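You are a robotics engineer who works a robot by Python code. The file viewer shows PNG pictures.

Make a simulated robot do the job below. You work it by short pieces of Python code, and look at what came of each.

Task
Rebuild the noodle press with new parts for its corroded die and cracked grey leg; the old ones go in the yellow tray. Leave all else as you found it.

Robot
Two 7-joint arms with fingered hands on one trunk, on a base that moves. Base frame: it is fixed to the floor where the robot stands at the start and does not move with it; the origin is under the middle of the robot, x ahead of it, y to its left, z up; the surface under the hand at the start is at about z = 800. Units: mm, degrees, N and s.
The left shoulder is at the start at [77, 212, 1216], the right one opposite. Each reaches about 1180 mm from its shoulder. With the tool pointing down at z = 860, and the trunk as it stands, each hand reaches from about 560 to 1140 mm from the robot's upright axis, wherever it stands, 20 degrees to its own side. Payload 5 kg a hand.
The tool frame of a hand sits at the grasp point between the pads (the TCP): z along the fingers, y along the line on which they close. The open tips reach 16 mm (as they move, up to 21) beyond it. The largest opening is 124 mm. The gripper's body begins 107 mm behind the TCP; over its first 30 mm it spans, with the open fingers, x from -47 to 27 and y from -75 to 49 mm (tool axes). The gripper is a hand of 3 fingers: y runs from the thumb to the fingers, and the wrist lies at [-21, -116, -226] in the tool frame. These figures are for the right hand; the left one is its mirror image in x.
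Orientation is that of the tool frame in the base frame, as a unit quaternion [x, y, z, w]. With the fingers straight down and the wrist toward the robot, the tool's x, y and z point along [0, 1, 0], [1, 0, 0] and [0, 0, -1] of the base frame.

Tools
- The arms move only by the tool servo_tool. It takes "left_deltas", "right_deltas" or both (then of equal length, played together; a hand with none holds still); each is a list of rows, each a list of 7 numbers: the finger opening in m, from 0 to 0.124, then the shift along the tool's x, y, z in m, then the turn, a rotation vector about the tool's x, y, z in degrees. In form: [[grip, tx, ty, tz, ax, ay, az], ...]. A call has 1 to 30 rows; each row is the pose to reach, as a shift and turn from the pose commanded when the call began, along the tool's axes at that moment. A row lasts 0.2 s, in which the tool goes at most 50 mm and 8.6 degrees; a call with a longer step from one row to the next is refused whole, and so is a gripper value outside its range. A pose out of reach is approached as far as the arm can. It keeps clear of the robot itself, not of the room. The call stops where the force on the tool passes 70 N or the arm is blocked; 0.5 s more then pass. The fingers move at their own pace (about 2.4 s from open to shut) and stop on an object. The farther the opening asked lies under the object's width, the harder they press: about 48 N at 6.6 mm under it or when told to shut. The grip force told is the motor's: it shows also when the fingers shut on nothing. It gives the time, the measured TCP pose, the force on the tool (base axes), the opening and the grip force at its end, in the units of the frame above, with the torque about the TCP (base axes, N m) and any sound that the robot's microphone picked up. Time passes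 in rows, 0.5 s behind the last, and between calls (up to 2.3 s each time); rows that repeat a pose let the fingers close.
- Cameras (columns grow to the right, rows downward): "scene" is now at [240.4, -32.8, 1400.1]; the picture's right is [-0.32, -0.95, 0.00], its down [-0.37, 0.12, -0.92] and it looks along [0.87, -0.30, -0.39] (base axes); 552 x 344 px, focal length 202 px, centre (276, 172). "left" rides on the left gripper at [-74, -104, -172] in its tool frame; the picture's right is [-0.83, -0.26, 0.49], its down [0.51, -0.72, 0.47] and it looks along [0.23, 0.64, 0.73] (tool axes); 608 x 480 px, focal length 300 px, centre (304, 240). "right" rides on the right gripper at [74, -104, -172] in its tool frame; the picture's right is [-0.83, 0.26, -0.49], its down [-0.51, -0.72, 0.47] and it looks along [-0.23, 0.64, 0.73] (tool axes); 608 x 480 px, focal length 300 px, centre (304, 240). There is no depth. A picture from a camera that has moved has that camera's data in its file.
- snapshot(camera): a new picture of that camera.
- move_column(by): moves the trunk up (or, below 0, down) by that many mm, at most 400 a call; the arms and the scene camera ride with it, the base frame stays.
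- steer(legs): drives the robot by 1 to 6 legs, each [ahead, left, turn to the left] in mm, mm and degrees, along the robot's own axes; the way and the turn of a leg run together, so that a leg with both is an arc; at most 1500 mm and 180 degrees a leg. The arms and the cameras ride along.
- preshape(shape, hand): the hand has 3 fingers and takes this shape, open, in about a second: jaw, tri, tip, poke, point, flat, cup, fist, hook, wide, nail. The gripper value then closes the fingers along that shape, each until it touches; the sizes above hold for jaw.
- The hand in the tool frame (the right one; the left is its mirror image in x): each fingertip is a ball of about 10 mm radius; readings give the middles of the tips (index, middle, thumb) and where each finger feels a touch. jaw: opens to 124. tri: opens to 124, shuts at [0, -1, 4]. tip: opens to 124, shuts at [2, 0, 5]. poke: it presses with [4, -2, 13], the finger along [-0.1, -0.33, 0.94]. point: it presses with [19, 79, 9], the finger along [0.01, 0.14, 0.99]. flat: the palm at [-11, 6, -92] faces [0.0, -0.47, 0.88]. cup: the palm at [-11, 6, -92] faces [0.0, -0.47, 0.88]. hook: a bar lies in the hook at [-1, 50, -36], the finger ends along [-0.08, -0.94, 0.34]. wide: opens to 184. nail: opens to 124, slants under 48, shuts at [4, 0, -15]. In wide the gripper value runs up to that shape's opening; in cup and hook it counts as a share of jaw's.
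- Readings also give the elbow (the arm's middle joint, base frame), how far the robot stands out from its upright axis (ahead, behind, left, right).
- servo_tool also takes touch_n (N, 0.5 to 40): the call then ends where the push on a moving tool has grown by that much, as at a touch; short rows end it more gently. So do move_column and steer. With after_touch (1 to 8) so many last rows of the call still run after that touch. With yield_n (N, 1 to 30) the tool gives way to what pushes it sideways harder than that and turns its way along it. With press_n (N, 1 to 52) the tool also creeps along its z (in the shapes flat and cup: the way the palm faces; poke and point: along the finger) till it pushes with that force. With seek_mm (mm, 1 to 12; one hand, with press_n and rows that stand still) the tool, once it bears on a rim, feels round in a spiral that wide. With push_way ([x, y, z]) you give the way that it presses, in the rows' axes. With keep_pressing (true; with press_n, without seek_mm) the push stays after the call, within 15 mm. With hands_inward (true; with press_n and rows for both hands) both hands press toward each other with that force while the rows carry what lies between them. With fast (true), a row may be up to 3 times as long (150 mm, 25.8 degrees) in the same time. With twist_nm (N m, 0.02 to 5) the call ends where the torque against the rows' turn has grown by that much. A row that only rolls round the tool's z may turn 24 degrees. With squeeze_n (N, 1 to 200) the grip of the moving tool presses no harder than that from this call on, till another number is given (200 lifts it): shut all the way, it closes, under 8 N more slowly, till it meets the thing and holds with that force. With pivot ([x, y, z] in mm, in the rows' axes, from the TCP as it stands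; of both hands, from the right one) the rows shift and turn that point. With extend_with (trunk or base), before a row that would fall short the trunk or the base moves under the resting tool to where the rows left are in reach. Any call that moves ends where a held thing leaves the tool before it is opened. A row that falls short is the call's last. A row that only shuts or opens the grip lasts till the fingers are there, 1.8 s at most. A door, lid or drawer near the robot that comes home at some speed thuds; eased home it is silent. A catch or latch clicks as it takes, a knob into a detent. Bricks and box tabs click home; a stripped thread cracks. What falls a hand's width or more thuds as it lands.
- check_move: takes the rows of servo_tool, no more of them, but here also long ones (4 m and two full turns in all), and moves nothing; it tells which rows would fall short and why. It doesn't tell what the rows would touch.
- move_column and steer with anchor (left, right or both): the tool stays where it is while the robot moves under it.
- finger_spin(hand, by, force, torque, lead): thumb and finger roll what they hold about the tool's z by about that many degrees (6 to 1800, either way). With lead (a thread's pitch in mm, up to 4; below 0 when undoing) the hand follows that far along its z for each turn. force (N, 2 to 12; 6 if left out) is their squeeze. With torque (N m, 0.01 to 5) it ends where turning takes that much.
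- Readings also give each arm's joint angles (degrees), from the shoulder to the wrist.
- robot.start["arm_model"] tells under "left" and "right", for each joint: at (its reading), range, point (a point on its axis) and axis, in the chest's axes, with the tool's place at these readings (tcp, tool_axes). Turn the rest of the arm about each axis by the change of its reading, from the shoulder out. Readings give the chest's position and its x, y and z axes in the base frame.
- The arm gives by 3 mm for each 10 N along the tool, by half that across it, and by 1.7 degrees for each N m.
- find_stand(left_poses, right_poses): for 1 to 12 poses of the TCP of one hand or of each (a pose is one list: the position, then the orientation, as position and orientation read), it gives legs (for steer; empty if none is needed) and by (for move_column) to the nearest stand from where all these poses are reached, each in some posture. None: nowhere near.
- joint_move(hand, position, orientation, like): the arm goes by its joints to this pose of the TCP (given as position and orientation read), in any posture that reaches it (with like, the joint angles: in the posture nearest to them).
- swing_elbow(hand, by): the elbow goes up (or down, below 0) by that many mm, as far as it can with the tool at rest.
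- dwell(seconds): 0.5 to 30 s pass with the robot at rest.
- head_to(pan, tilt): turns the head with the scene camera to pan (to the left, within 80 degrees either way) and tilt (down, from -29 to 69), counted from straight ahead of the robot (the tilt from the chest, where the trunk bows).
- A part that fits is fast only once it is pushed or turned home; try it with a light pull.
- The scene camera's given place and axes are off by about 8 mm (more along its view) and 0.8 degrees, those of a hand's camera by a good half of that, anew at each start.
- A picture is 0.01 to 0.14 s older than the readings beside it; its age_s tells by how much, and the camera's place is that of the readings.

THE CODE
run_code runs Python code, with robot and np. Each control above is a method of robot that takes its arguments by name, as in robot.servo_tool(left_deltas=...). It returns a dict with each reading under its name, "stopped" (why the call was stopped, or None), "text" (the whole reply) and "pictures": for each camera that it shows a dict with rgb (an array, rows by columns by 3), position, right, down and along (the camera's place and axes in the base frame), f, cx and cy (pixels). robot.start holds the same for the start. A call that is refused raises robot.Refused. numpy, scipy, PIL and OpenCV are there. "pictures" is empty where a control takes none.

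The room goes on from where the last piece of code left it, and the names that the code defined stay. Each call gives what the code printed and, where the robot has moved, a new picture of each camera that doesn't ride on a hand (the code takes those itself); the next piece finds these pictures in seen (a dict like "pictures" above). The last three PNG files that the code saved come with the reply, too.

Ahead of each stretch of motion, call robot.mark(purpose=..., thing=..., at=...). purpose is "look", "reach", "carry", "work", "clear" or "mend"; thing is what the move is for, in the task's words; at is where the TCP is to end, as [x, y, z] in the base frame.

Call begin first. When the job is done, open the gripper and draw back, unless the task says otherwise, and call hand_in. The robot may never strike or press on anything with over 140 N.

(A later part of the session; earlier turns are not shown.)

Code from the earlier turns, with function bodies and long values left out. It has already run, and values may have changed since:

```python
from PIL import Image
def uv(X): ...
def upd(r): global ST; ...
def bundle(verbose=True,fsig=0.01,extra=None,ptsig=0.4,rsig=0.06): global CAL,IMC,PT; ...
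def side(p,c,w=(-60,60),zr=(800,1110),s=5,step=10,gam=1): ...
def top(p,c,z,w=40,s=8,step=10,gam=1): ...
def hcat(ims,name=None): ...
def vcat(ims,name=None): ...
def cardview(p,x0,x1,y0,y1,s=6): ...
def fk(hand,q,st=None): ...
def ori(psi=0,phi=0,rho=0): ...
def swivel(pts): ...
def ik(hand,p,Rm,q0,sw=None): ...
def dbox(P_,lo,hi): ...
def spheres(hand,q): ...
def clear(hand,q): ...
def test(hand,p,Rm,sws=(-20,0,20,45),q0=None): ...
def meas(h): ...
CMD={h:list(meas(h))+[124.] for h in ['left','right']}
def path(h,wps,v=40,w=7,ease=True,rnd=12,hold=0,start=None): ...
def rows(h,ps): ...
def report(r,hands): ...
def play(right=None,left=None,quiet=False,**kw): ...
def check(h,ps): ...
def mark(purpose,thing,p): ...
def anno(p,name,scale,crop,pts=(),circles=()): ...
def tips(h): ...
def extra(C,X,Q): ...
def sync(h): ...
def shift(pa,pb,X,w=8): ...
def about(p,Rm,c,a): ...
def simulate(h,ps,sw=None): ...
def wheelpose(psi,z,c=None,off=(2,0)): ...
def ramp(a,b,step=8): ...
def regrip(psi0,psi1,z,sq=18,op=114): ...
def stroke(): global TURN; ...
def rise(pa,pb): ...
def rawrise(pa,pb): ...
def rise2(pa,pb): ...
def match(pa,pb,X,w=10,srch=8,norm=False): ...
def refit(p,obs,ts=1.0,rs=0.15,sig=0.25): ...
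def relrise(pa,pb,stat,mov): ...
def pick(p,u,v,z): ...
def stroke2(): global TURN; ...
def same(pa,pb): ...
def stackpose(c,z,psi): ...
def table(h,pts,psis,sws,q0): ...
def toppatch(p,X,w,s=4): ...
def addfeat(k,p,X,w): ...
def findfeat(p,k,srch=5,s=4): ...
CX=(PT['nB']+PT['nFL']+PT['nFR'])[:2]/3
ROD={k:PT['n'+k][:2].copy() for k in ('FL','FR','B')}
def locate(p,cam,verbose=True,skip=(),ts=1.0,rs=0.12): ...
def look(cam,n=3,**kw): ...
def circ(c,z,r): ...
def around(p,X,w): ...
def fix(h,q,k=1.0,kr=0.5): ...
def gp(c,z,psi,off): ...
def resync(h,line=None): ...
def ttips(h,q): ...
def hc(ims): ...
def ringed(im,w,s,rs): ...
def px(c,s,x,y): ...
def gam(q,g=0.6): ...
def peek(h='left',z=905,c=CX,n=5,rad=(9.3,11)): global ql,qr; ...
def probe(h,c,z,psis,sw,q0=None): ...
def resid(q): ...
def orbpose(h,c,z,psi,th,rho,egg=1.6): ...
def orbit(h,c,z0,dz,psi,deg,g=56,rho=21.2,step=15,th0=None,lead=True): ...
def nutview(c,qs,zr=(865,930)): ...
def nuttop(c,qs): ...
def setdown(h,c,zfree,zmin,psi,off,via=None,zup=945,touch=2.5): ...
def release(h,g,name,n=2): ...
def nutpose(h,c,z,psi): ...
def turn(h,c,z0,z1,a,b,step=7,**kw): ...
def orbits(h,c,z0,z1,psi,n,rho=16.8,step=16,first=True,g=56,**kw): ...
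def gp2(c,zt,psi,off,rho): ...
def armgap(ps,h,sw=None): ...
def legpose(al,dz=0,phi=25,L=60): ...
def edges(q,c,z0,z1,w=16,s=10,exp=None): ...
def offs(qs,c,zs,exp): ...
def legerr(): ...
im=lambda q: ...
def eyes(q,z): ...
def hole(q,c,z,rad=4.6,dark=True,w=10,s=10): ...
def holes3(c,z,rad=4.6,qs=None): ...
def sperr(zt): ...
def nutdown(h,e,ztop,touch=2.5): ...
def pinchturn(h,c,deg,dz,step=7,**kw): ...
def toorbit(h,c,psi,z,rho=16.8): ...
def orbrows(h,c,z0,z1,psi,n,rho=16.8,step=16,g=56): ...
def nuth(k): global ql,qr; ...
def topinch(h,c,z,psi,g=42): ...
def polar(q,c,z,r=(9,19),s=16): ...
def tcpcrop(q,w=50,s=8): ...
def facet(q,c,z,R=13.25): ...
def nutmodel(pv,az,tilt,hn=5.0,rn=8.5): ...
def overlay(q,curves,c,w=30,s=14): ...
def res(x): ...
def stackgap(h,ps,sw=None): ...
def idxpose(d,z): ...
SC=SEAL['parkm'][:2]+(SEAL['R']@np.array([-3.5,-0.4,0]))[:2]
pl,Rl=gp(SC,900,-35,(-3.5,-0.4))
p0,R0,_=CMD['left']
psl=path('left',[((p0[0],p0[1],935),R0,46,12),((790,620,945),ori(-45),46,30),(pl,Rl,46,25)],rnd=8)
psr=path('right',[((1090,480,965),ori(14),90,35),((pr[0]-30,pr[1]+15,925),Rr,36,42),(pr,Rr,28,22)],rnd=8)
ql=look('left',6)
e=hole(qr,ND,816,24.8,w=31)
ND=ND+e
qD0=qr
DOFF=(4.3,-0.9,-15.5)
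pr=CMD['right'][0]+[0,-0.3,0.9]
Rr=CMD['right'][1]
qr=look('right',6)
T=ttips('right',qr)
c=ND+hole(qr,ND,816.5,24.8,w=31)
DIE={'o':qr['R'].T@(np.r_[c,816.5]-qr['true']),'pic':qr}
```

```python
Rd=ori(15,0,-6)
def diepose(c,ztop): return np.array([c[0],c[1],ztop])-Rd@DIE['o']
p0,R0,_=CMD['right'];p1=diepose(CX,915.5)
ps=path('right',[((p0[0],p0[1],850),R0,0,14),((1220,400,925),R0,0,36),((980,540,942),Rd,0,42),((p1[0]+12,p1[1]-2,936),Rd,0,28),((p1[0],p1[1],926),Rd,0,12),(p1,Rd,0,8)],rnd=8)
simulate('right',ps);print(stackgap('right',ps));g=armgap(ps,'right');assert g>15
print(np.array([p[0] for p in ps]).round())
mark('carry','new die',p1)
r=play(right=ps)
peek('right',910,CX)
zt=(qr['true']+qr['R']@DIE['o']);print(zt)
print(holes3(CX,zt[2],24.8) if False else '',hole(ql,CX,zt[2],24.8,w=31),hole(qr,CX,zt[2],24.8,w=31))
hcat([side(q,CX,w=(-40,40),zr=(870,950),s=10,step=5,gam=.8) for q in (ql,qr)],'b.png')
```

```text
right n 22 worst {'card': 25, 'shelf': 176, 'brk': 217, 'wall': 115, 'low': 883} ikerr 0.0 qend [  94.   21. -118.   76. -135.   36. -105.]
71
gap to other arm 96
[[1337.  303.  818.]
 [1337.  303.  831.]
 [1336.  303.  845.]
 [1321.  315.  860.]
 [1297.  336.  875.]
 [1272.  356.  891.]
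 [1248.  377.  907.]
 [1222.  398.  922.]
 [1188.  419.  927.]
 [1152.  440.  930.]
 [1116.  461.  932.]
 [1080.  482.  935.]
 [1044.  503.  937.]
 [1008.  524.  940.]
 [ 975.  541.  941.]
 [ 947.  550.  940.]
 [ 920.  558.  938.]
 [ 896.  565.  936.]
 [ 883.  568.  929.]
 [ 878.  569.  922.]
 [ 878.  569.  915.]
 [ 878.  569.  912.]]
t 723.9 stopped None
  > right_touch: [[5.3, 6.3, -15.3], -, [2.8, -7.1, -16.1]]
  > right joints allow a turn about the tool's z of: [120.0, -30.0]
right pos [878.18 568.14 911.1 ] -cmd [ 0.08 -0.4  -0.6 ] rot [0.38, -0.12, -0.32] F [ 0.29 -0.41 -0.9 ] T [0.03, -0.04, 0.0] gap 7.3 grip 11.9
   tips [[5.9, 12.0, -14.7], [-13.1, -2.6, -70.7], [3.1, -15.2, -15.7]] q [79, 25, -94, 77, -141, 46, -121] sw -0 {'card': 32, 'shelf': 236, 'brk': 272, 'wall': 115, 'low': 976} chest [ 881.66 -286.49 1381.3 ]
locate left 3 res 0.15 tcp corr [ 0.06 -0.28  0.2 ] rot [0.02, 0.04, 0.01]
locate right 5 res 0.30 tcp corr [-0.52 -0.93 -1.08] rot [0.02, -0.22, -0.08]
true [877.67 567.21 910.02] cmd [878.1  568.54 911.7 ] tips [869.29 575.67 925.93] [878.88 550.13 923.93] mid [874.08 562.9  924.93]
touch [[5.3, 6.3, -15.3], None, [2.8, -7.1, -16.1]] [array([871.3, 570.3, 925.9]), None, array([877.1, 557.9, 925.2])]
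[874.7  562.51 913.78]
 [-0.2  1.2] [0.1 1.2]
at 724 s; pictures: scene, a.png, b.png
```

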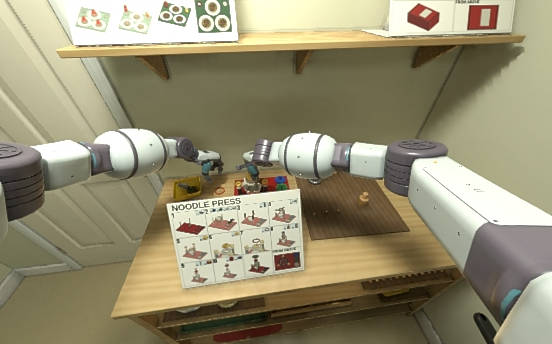

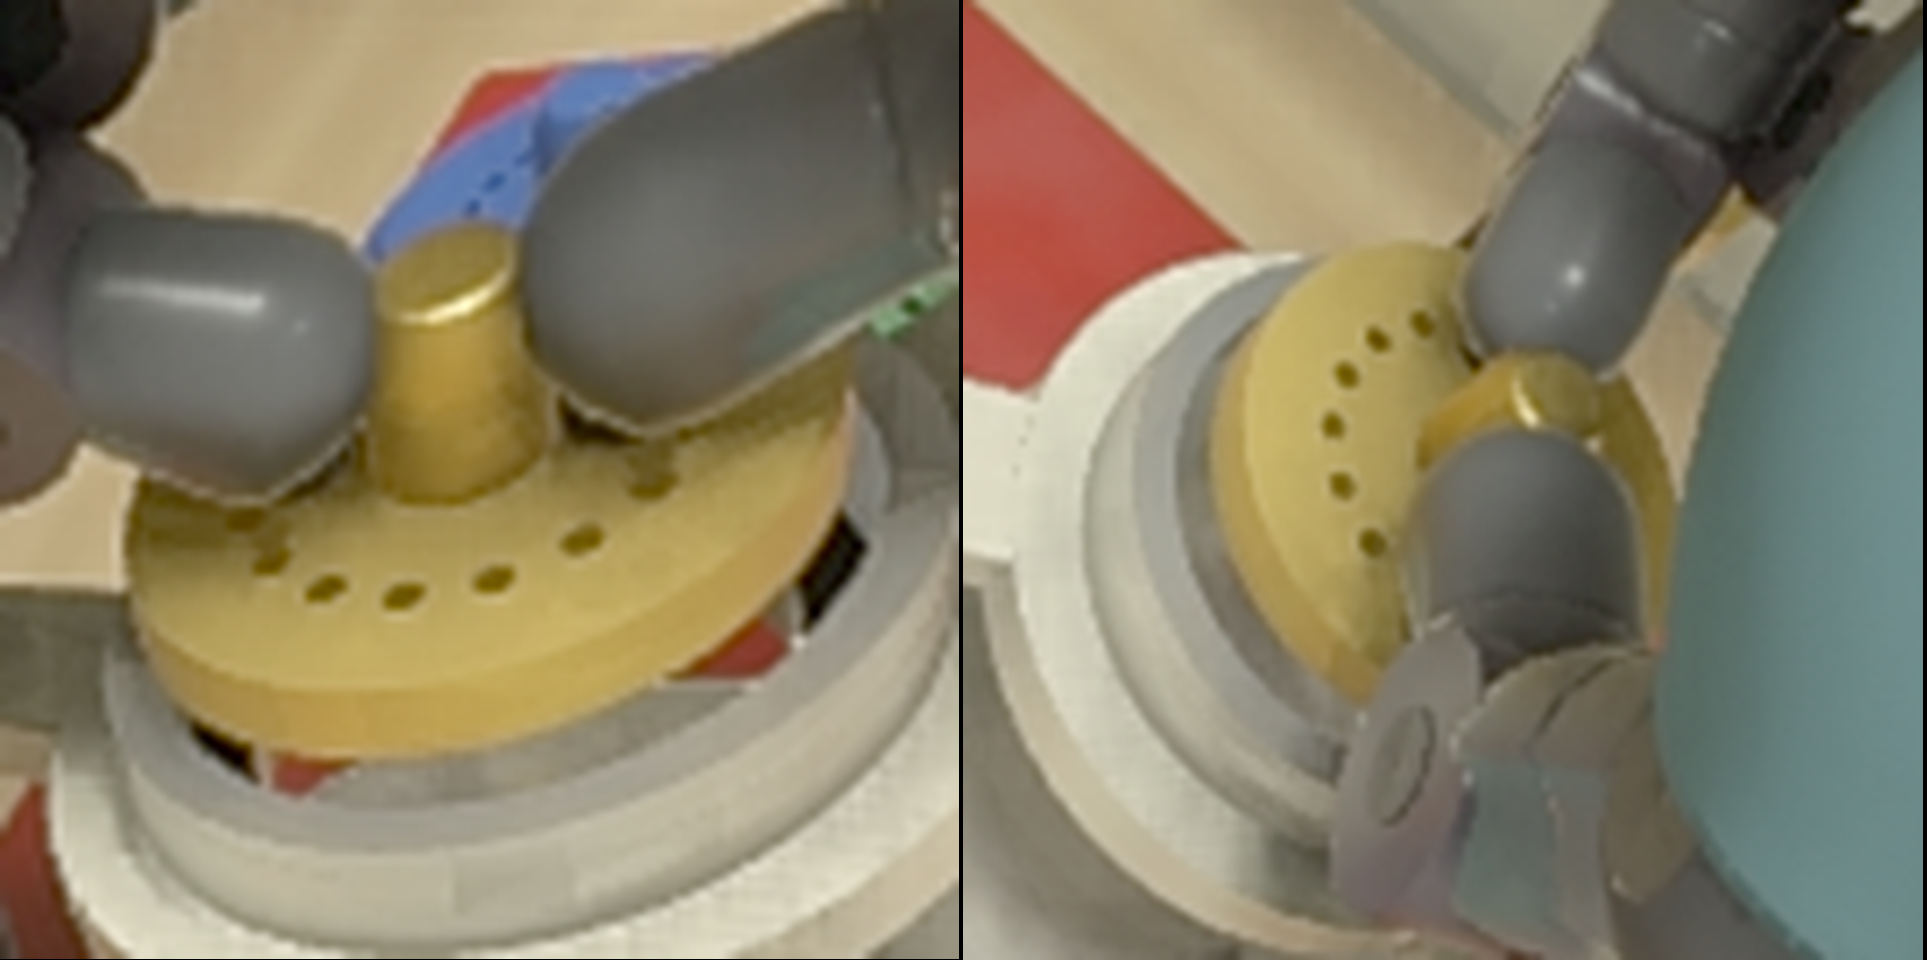

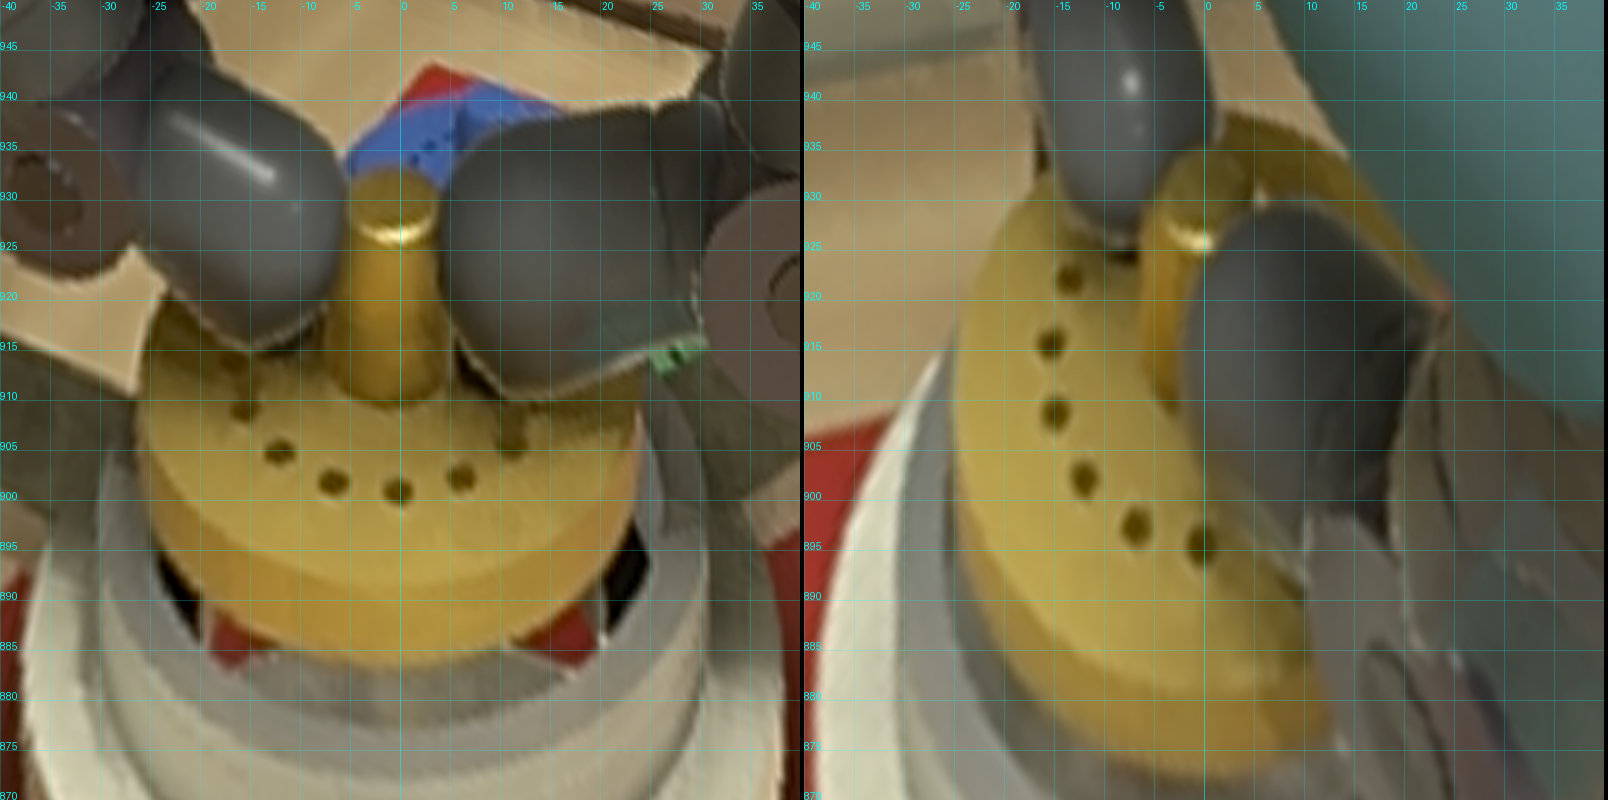

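```python
for q in (ql,qr): print('seat',hole(q,CX,902.5,29.7,w=36),hole(q,CX,902.5,25.6,w=32),'die',hole(q,CX,913.8,24.9,w=31),hole(q,CX,906.2,24.9,w=31))
def cyl(q,c,z0,z1,exp):
    return edges(q,c,z0,z1,w=exp+5,exp=exp)
print(cyl(ql,CX,908,912,25),cyl(ql,CX,896,901,29.8))
p0,R0,_=CMD['right'];simulate('right',[(p0+[-0.5,-1.8,-d],R0,0) for d in (0,8,17)])
hcat([ringed(top(q,CX,902.5,w=36,s=12,step=6,gam=.8),36,12,(25.5,29.7)) for q in (ql,qr)],'a.png')
```

```text
seat [-0.5 -0.6] [ 0.  -0.3] die [-0.1  1.2] [-4.  -2.4]
seat [-0.6 -0.5] [-0.3 -0.2] die [0.1 1.2] [-1.  -3.3]
(np.float64(-1.999999999999602), np.float64(50.90000000000072), array([ 0.45, -0.89])) (np.float64(0.2500000000005045), np.float64(61.000000000000874), array([ 0.45, -0.89]))
right n 3 worst {'card': 20, 'shelf': 235, 'brk': 271, 'wall': 117, 'low': 960} ikerr 0.0 qend [  78.   24.  -94.   75. -141.   45. -121.]
at 724 s; pictures: a.png
```

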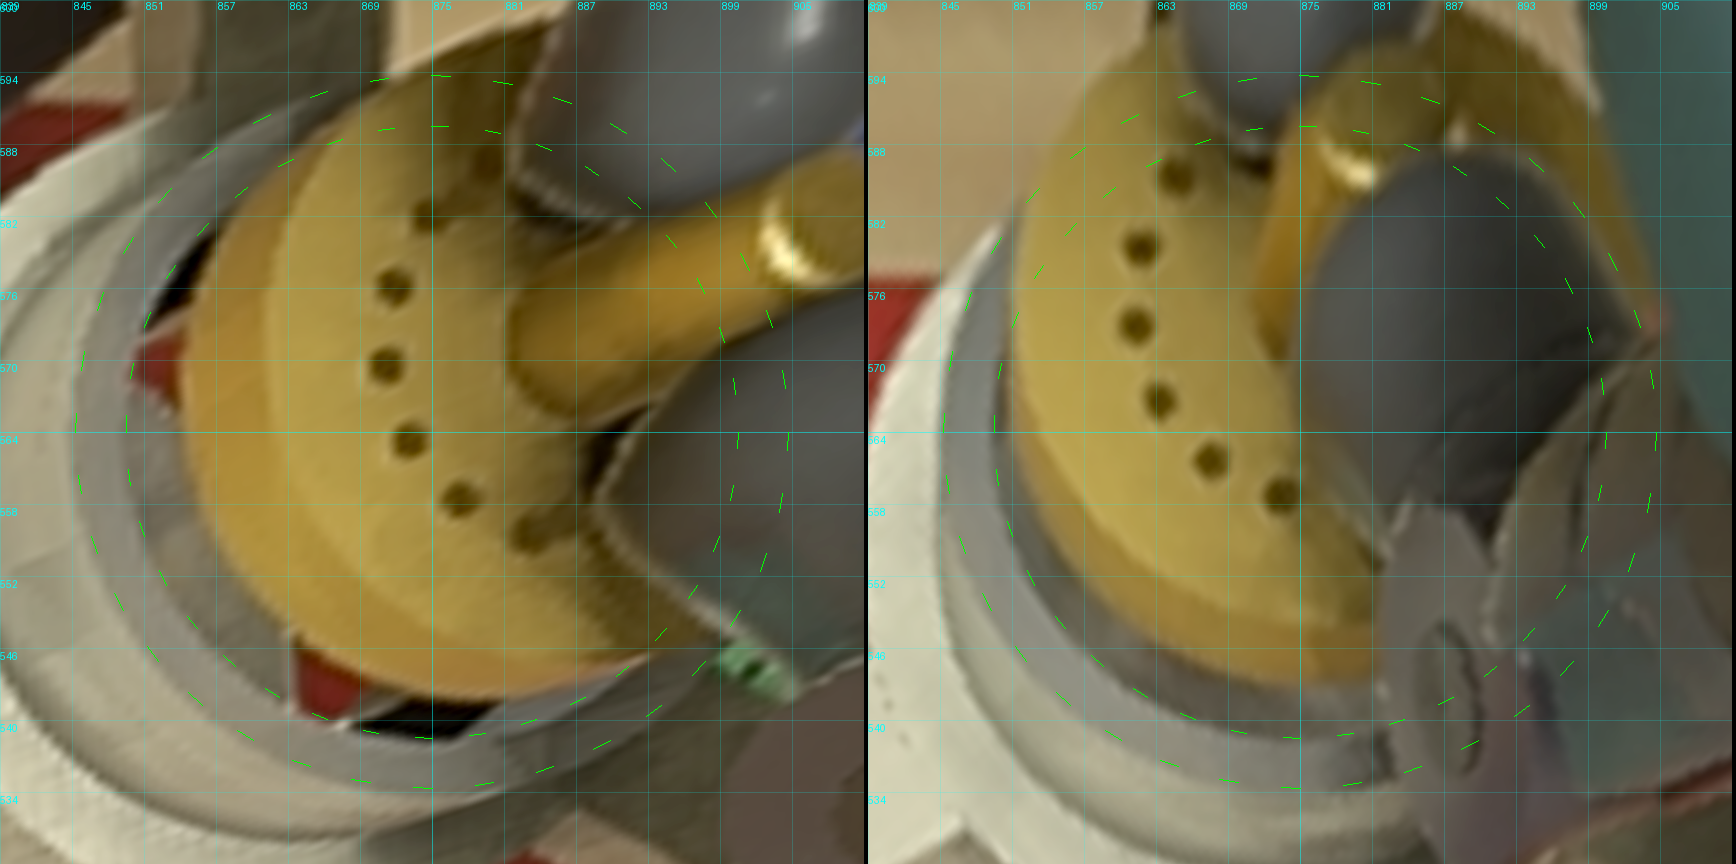

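```python
CS=CX+[-0.3,-0.35]
p0,R0,_=CMD['right'];p=p0+[-0.3,-1.6,0]
mark('carry','new die',p-[0,0,15.3])
r=play(right=path('right',[(p-[0,0,1],R0,0,1.0),(p-[0,0,6],R0,0,1.4),(p-[0,0,13],R0,0,2.2),(p-[0,0,17],R0,0,1.2)],ease=False,rnd=0),touch_n=2.5)
if r['stopped']: resync('right')
peek('right',900,CX)
print(qr['true']+qr['R']@DIE['o'])
hcat([side(q,CX,w=(-40,40),zr=(860,940),s=10,step=5,gam=.8) for q in (ql,qr)],'b.png')
```

```text
t 726.9 stopped stopped in row 12 (right hand): the force on the tool changed by as much as was asked; the commanded pose now lies on the row's line, as far along as the tool got
  > right_touch: [[3.7, 3.8, -6.4], -, [3.3, -8.0, -6.2]]
  > right joints allow a turn about the tool's z of: [120.0, -30.0]
  > stopped in row 12 (right hand): the force on the tool changed by as much as was asked; the commanded pose now lies on the row's line, as far along as the tool got
right pos [878.37 566.68 898.5 ] -cmd [ 0.58 -0.26  3.8 ] rot [0.23, -0.07, -0.32] F [-0.5   0.01  1.6 ] T [-0.01, 0.0, 0.02] gap 4.7 grip 12.3
   tips [[6.3, 11.9, -13.9], [-13.1, -2.6, -70.7], [3.2, -14.9, -16.3]] q [78, 24, -94, 76, -142, 45, -120] sw -0 {'card': 22, 'shelf': 247, 'brk': 282, 'wall': 117, 'low': 963} chest [ 881.64 -286.63 1381.3 ]
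locate left 3 res 0.09 tcp corr [ 0.07 -0.39  0.14] rot [0.01, 0.04, 0.01]
locate right 6 res 0.41 tcp corr [ 0.11 -1.67 -1.03] rot [-0.01, -0.21, -0.11]
true [878.48 565.01 897.47] cmd [877.8  566.94 898.5 ] tips [869.74 573.4  912.56] [879.55 548.16 912.06] mid [874.64 560.78 912.31]
touch [[3.7, 3.8, -6.4], None, [3.3, -8.0, -6.2]] [array([874.1, 567.1, 904.2]), None, array([877.5, 555.8, 902.8])]
[875.52 560.31 901.25]
at 727 s; pictures: scene, a.png, b.png
```

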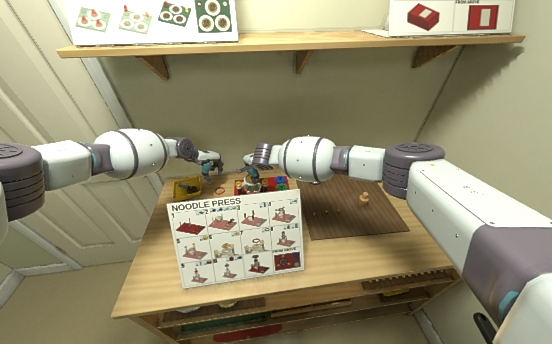

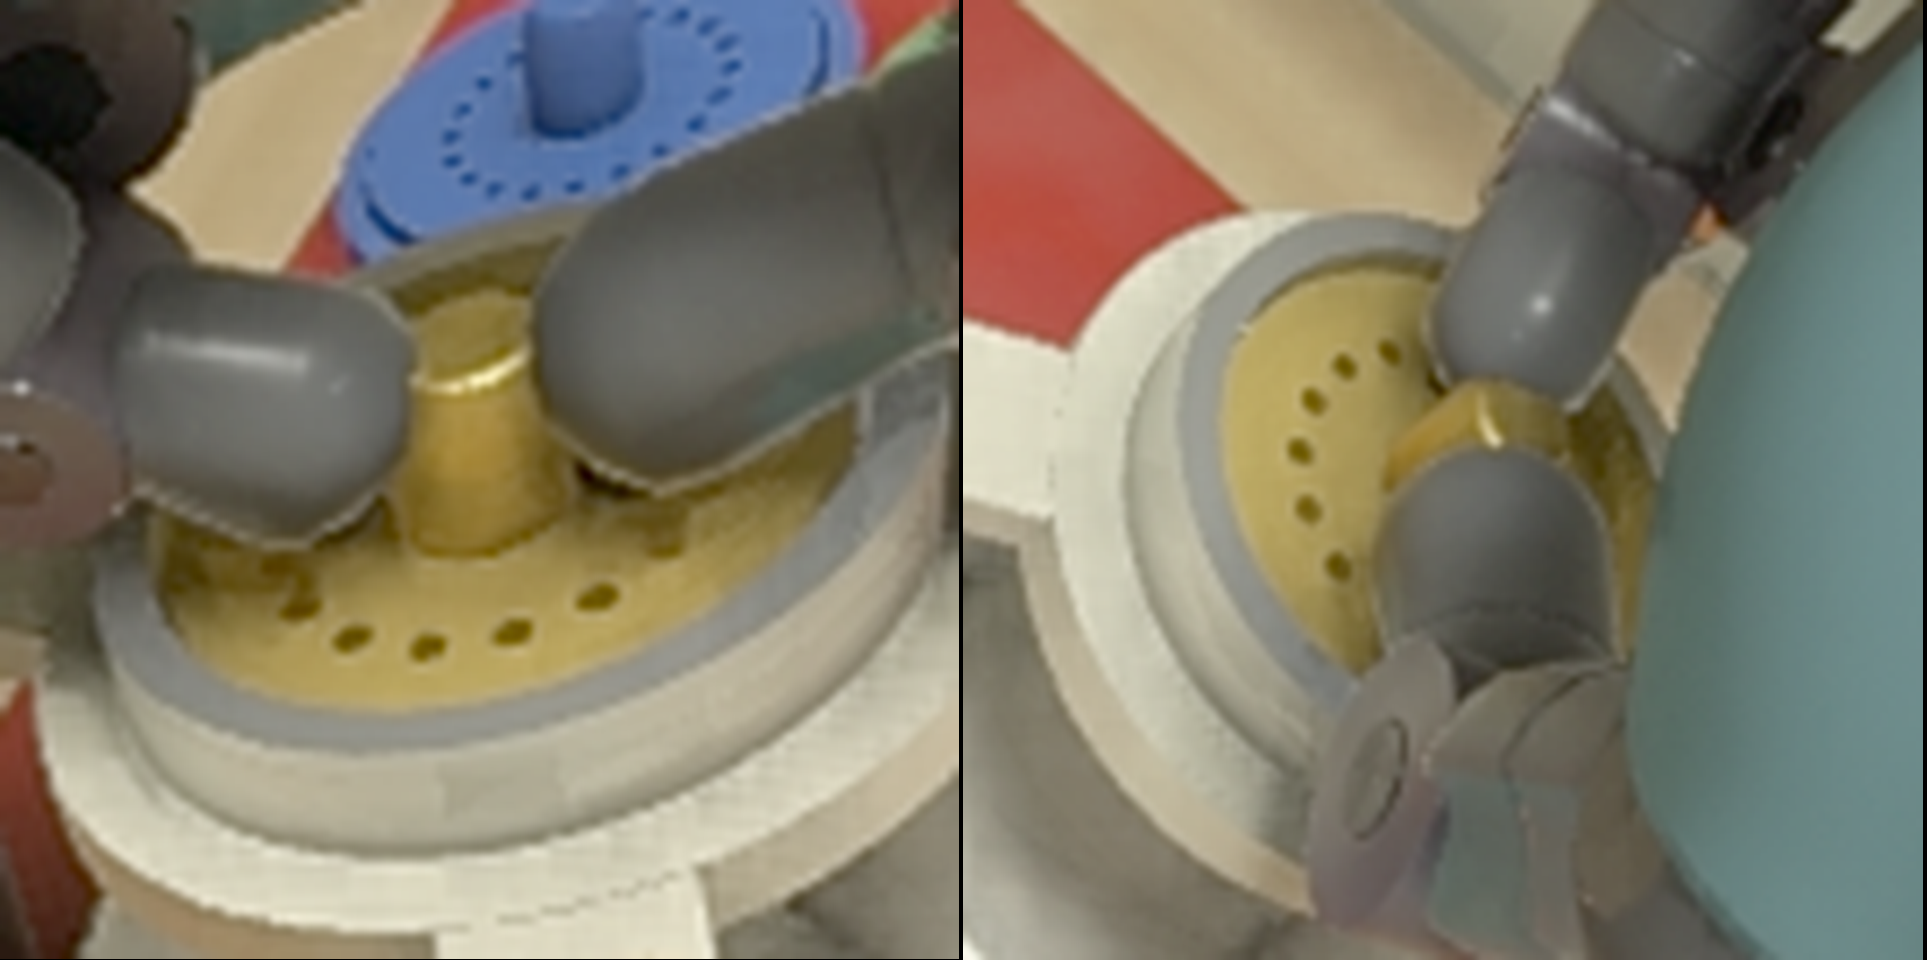

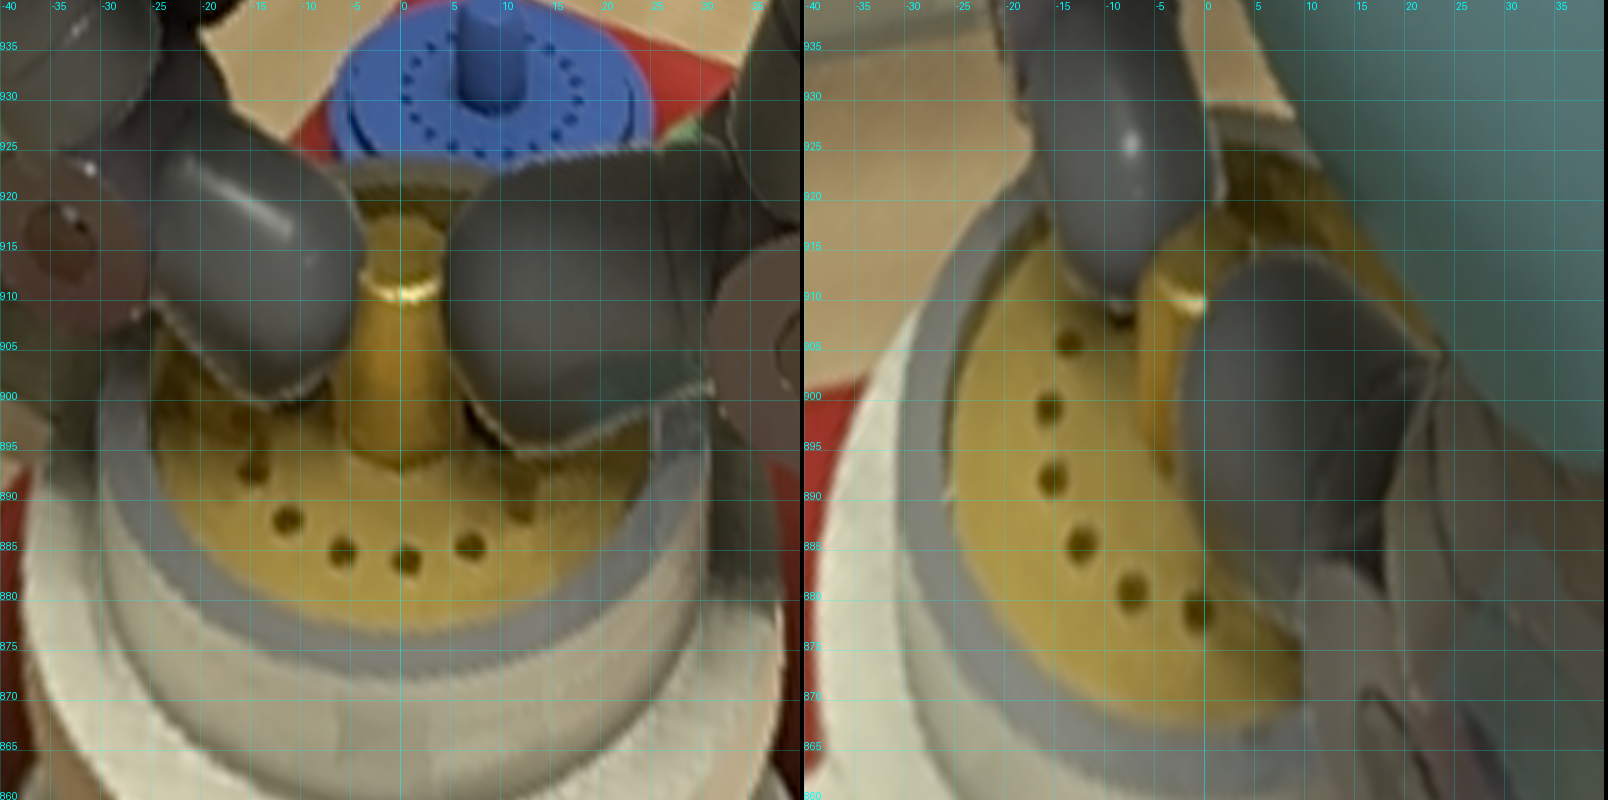

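```python
p0,R0,_=CMD['right']
psr=path('right',[((p0[0],p0[1],940),R0,26,12),((930,565,962),ori(20),36,25),((1030,545,960),ori(20),44,28)],rnd=8,start=(p0,R0,24))
for sw in (0,-6): simulate('right',psr,sw=sw)
mark('clear','new die',(1030,545,960))
r=play(right=[(p0,R0,24)],quiet=True)
r=play(right=psr)
ql=look('left',6);qr=look('right',6)
print('die',hole(ql,CX,898.5,15.5,w=22) if False else '',offs([ql,qr],CX,[(903,908),(903,908)],6.2))
e=hole(ql,SC,807.5,19.3,w=26);print('seal',SC+e,SC+hole(ql,SC,807.5,25,w=32),SC+hole(qr,SC,807.5,19.3,w=26))
hcat([side(q,CX,w=(-36,36),zr=(865,935),s=9,step=5,gam=.8) for q in (ql,qr,IMC['Rdie'])],'a.png')
hcat([ringed(top(q,SC,807.5,w=32,s=10,step=4,gam=.8),32,10,(19.25,25)) for q in (ql,qr,IMC['Lsealfree'])],'b.png')
```

```text
right n 11 worst {'card': 27, 'shelf': 183, 'brk': 202, 'wall': 110, 'low': 968} ikerr 0.0 qend [  82.   40.  -90.   83. -121.   47. -145.]
right n 11 worst {'card': 17, 'shelf': 188, 'brk': 203, 'wall': 110, 'low': 968} ikerr 0.0 qend [  77.   39.  -82.   83. -123.   50. -148.]
t 730.8 stopped None
  > right joints allow a turn about the tool's z of: [160.0, -10.0]
right pos [1031.28  546.14  959.1 ] -cmd [ 1.28  1.14 -0.9 ] rot [0.15, 0.21, -0.18] F [ 0.43  0.43 -0.7 ] T [-0.01, -0.02, -0.01] gap 43.3 grip 0.1
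   tips [[2.6, 32.3, -13.9], [-12.8, -4.2, -56.5], [3.2, -33.8, -16.0]] q [84, 40, -95, 83, -120, 44, -143] sw 4 {'card': 113, 'shelf': 193, 'brk': 206, 'wall': 127, 'low': 1023} chest [ 881.22 -286.56 1381.  ]
locate left 2 res 0.06 tcp corr [ 0.14 -0.3   0.11] rot [0.01, 0.02, -0.01]
locate right 7 res 0.07 tcp corr [ 0.67 -1.42 -0.76] rot [-0.05, -0.07, -0.1]
[(np.float64(-0.2), np.float64(12.9)), (np.float64(0.1), np.float64(13.1))]
die  [-0.04  0.2 ]
seal [707.08 598.45] [707.48 598.95] [708.48 598.45]
at 731 s; pictures: scene, a.png, b.png
```

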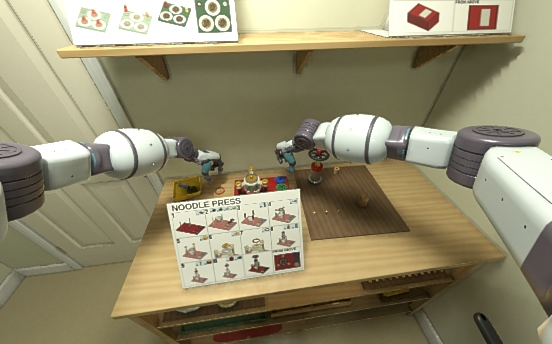

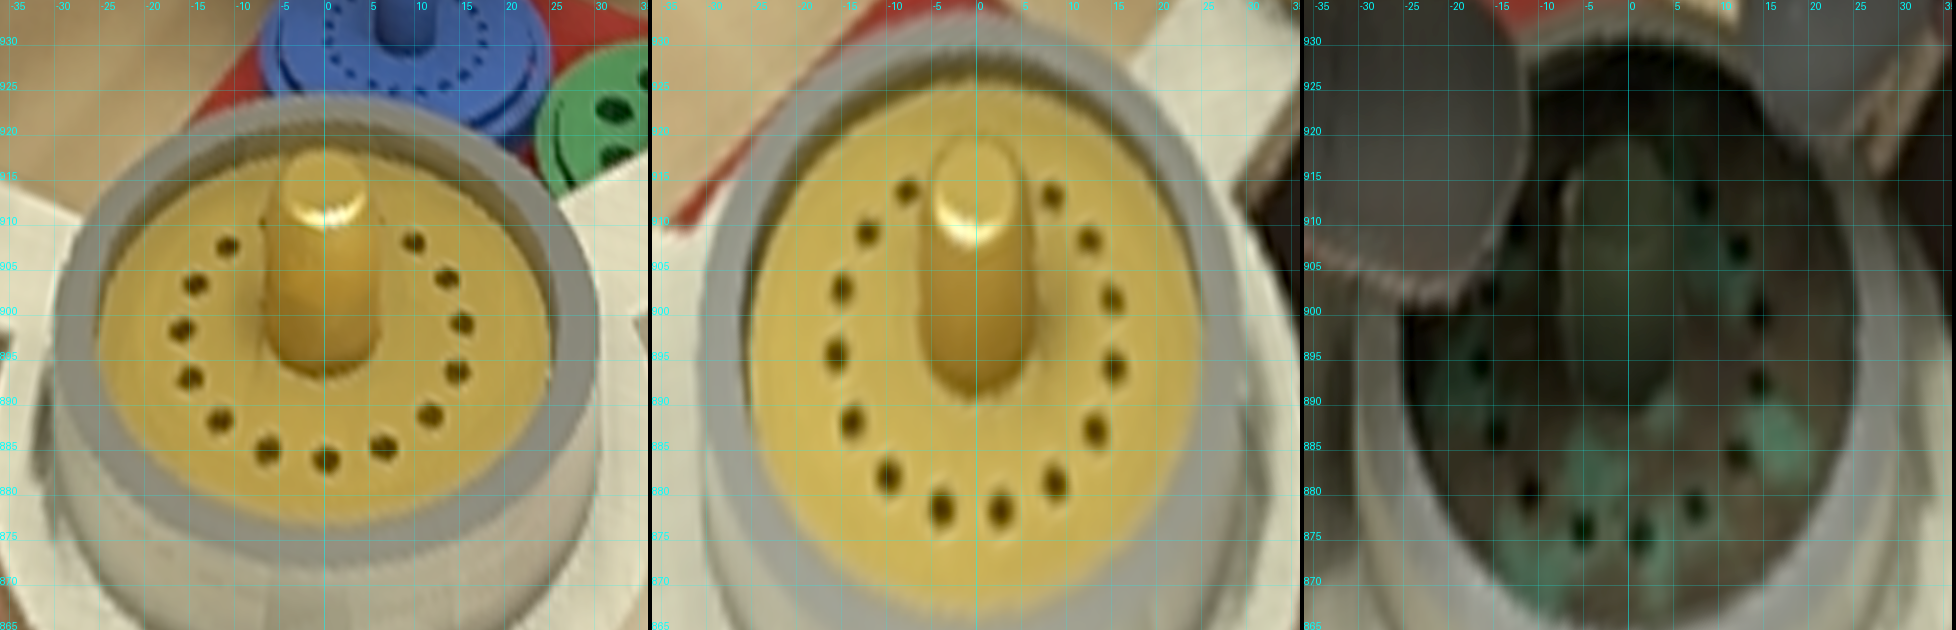

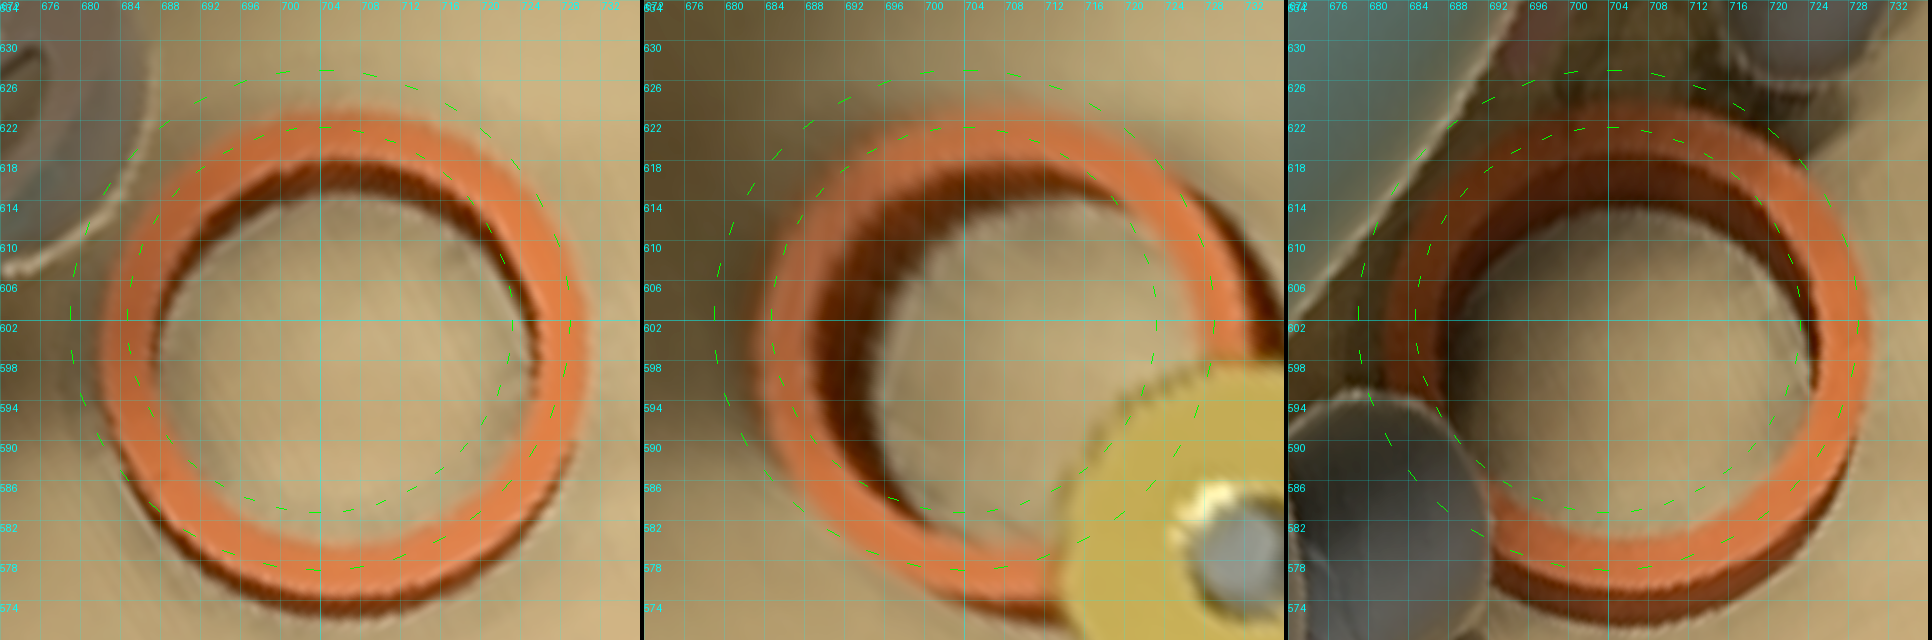

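```python
SC=np.array([706.9,599.1]);SO=(-3.5,-0.3)
pl,Rl=gp(SC,798.6,-35,SO)
mark('reach','seal of the noodle press',pl)
upd(robot.preshape(shape='nail',hand='left'));CMD['left'][2]=124
fix('left',ql,0.6)
ps=path('left',[(pl+[0,0,22],Rl,46,18),(pl+[0,0,12],Rl,46,6)],rnd=4);simulate('left',ps)
r=play(left=ps,squeeze_n=12)
ql=look('left',6);T=ttips('left',ql);c=SC+hole(ql,SC,807,24.3,w=31);c2=SC+hole(ql,SC,807,19.3,w=26)
print(ql['true'],c,c2,'in tool',ql['R'].T@(np.r_[c,807]-ql['true']))
hcat([anno(gam(ql),None,6,around(ql,(*SC,810),70)),ringed(top(ql,SC,807,w=35,s=12,step=5,gam=.8),35,12,(19.25,24.3))],'a.png')
```

```text
left n 10 worst {'card': 39, 'shelf': 185, 'brk': 219, 'wall': 70, 'low': 875} ikerr 0.0 qend [  83.   26. -113.   52.  112.  -23.  -20.]
t 734.8 stopped None
  > left joints allow a turn about the tool's z of: [30.0, 0.0]
left pos [705.12 601.76 808.9 ] -cmd [ 0.91  0.41 -1.7 ] rot [-0.12, 0.11, -0.24] F [-0.33  0.63 -0.3 ] T [0.04, 0.0, -0.01] gap 50.0 grip 7.6
   tips [[-3.8, 33.2, -12.8], [12.4, -3.6, -56.9], [-3.0, -32.1, -15.0]] q [82, 27, -110, 52, 109, -25, -20] sw 19 {'card': 35, 'shelf': 254, 'brk': 285, 'wall': 72, 'low': 874} chest [ 882.14 -286.64 1381.1 ]
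locate left too few ['lgV']
[705.12 601.76 808.9 ] [707.5 598.5] [707.4 598.5] in tool [-3.83 -1.28  1.9 ]
at 735 s; pictures: scene, a.png
```

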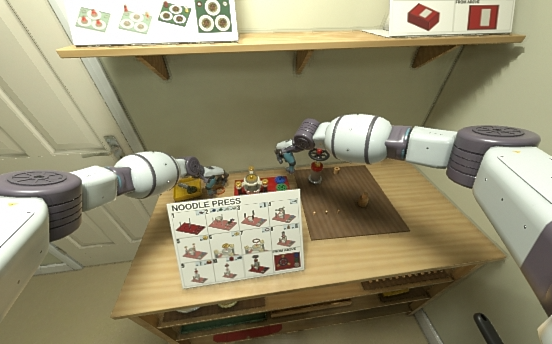

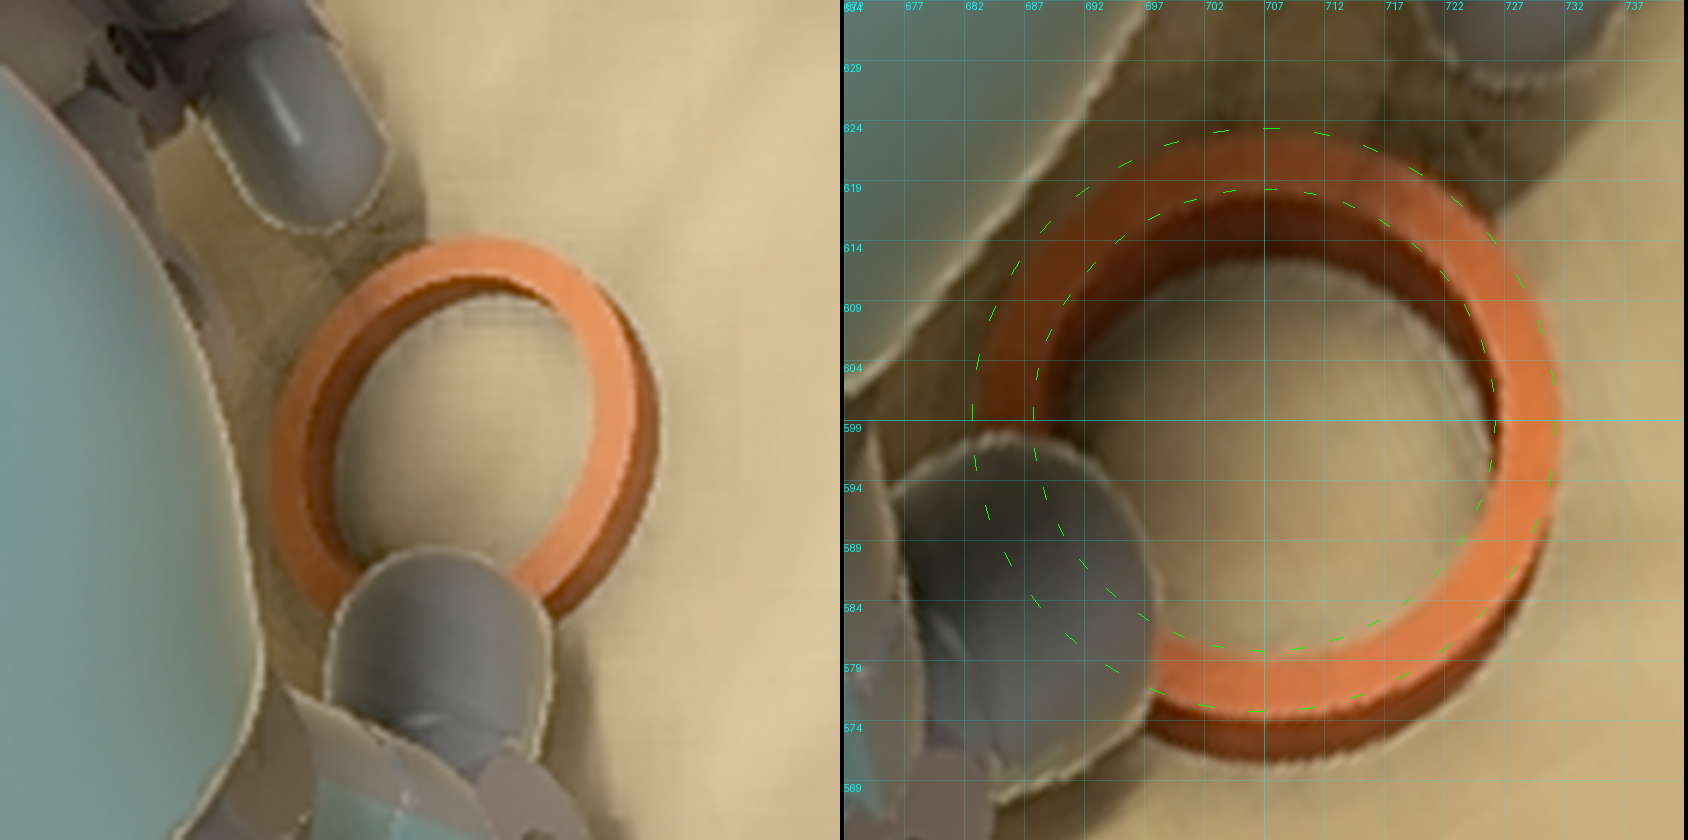

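```python
Rl=CMD['left'][1];p=CMD['left'][0]+Rl@np.array([-0.3,-0.9,0]);p[2]=799.2
r=play(left=path('left',[(p+[0,0,5],Rl,46,3.5),(p,Rl,46,2.2)],rnd=0),touch_n=2.5)
ql=look('left',6)
def ringfit(q,c,z):
    """centre at the given height, and the height at which the inner and outer edges have their known size"""
    e=hole(q,c,z,24.3,w=31);return c+e
c=ringfit(ql,SC,807);print(ql['true'],c,'in tool',ql['R'].T@(np.r_[c,807]-ql['true']))
box=(250,230,390,370)
hcat([anno(gam(q),None,6,box) for q in (IMC['Lsealpark'],ql)],'a.png')
```

```text
t 736.1 stopped None
  > left joints allow a turn about the tool's z of: [30.0, 0.0]
left pos [703.68 600.85 797.2 ] -cmd [-0.25  0.4  -2.  ] rot [-0.12, 0.11, -0.24] F [0.33 0.73 0.9 ] T [0.01, 0.01, -0.01] gap 46.0 grip 0.0
   tips [[-2.0, 32.3, -14.0], [12.4, -3.6, -56.9], [-2.5, -34.4, -16.6]] q [80, 26, -109, 50, 110, -25, -22] sw 18 {'card': 28, 'shelf': 264, 'brk': 294, 'wall': 72, 'low': 863} chest [ 882.3  -286.52 1381.1 ]
locate left too few []
[703.68 600.85 797.2 ] [705.7 599.2] in tool [-2.59 -0.21 -9.8 ]
at 736 s; pictures: scene, a.png
```

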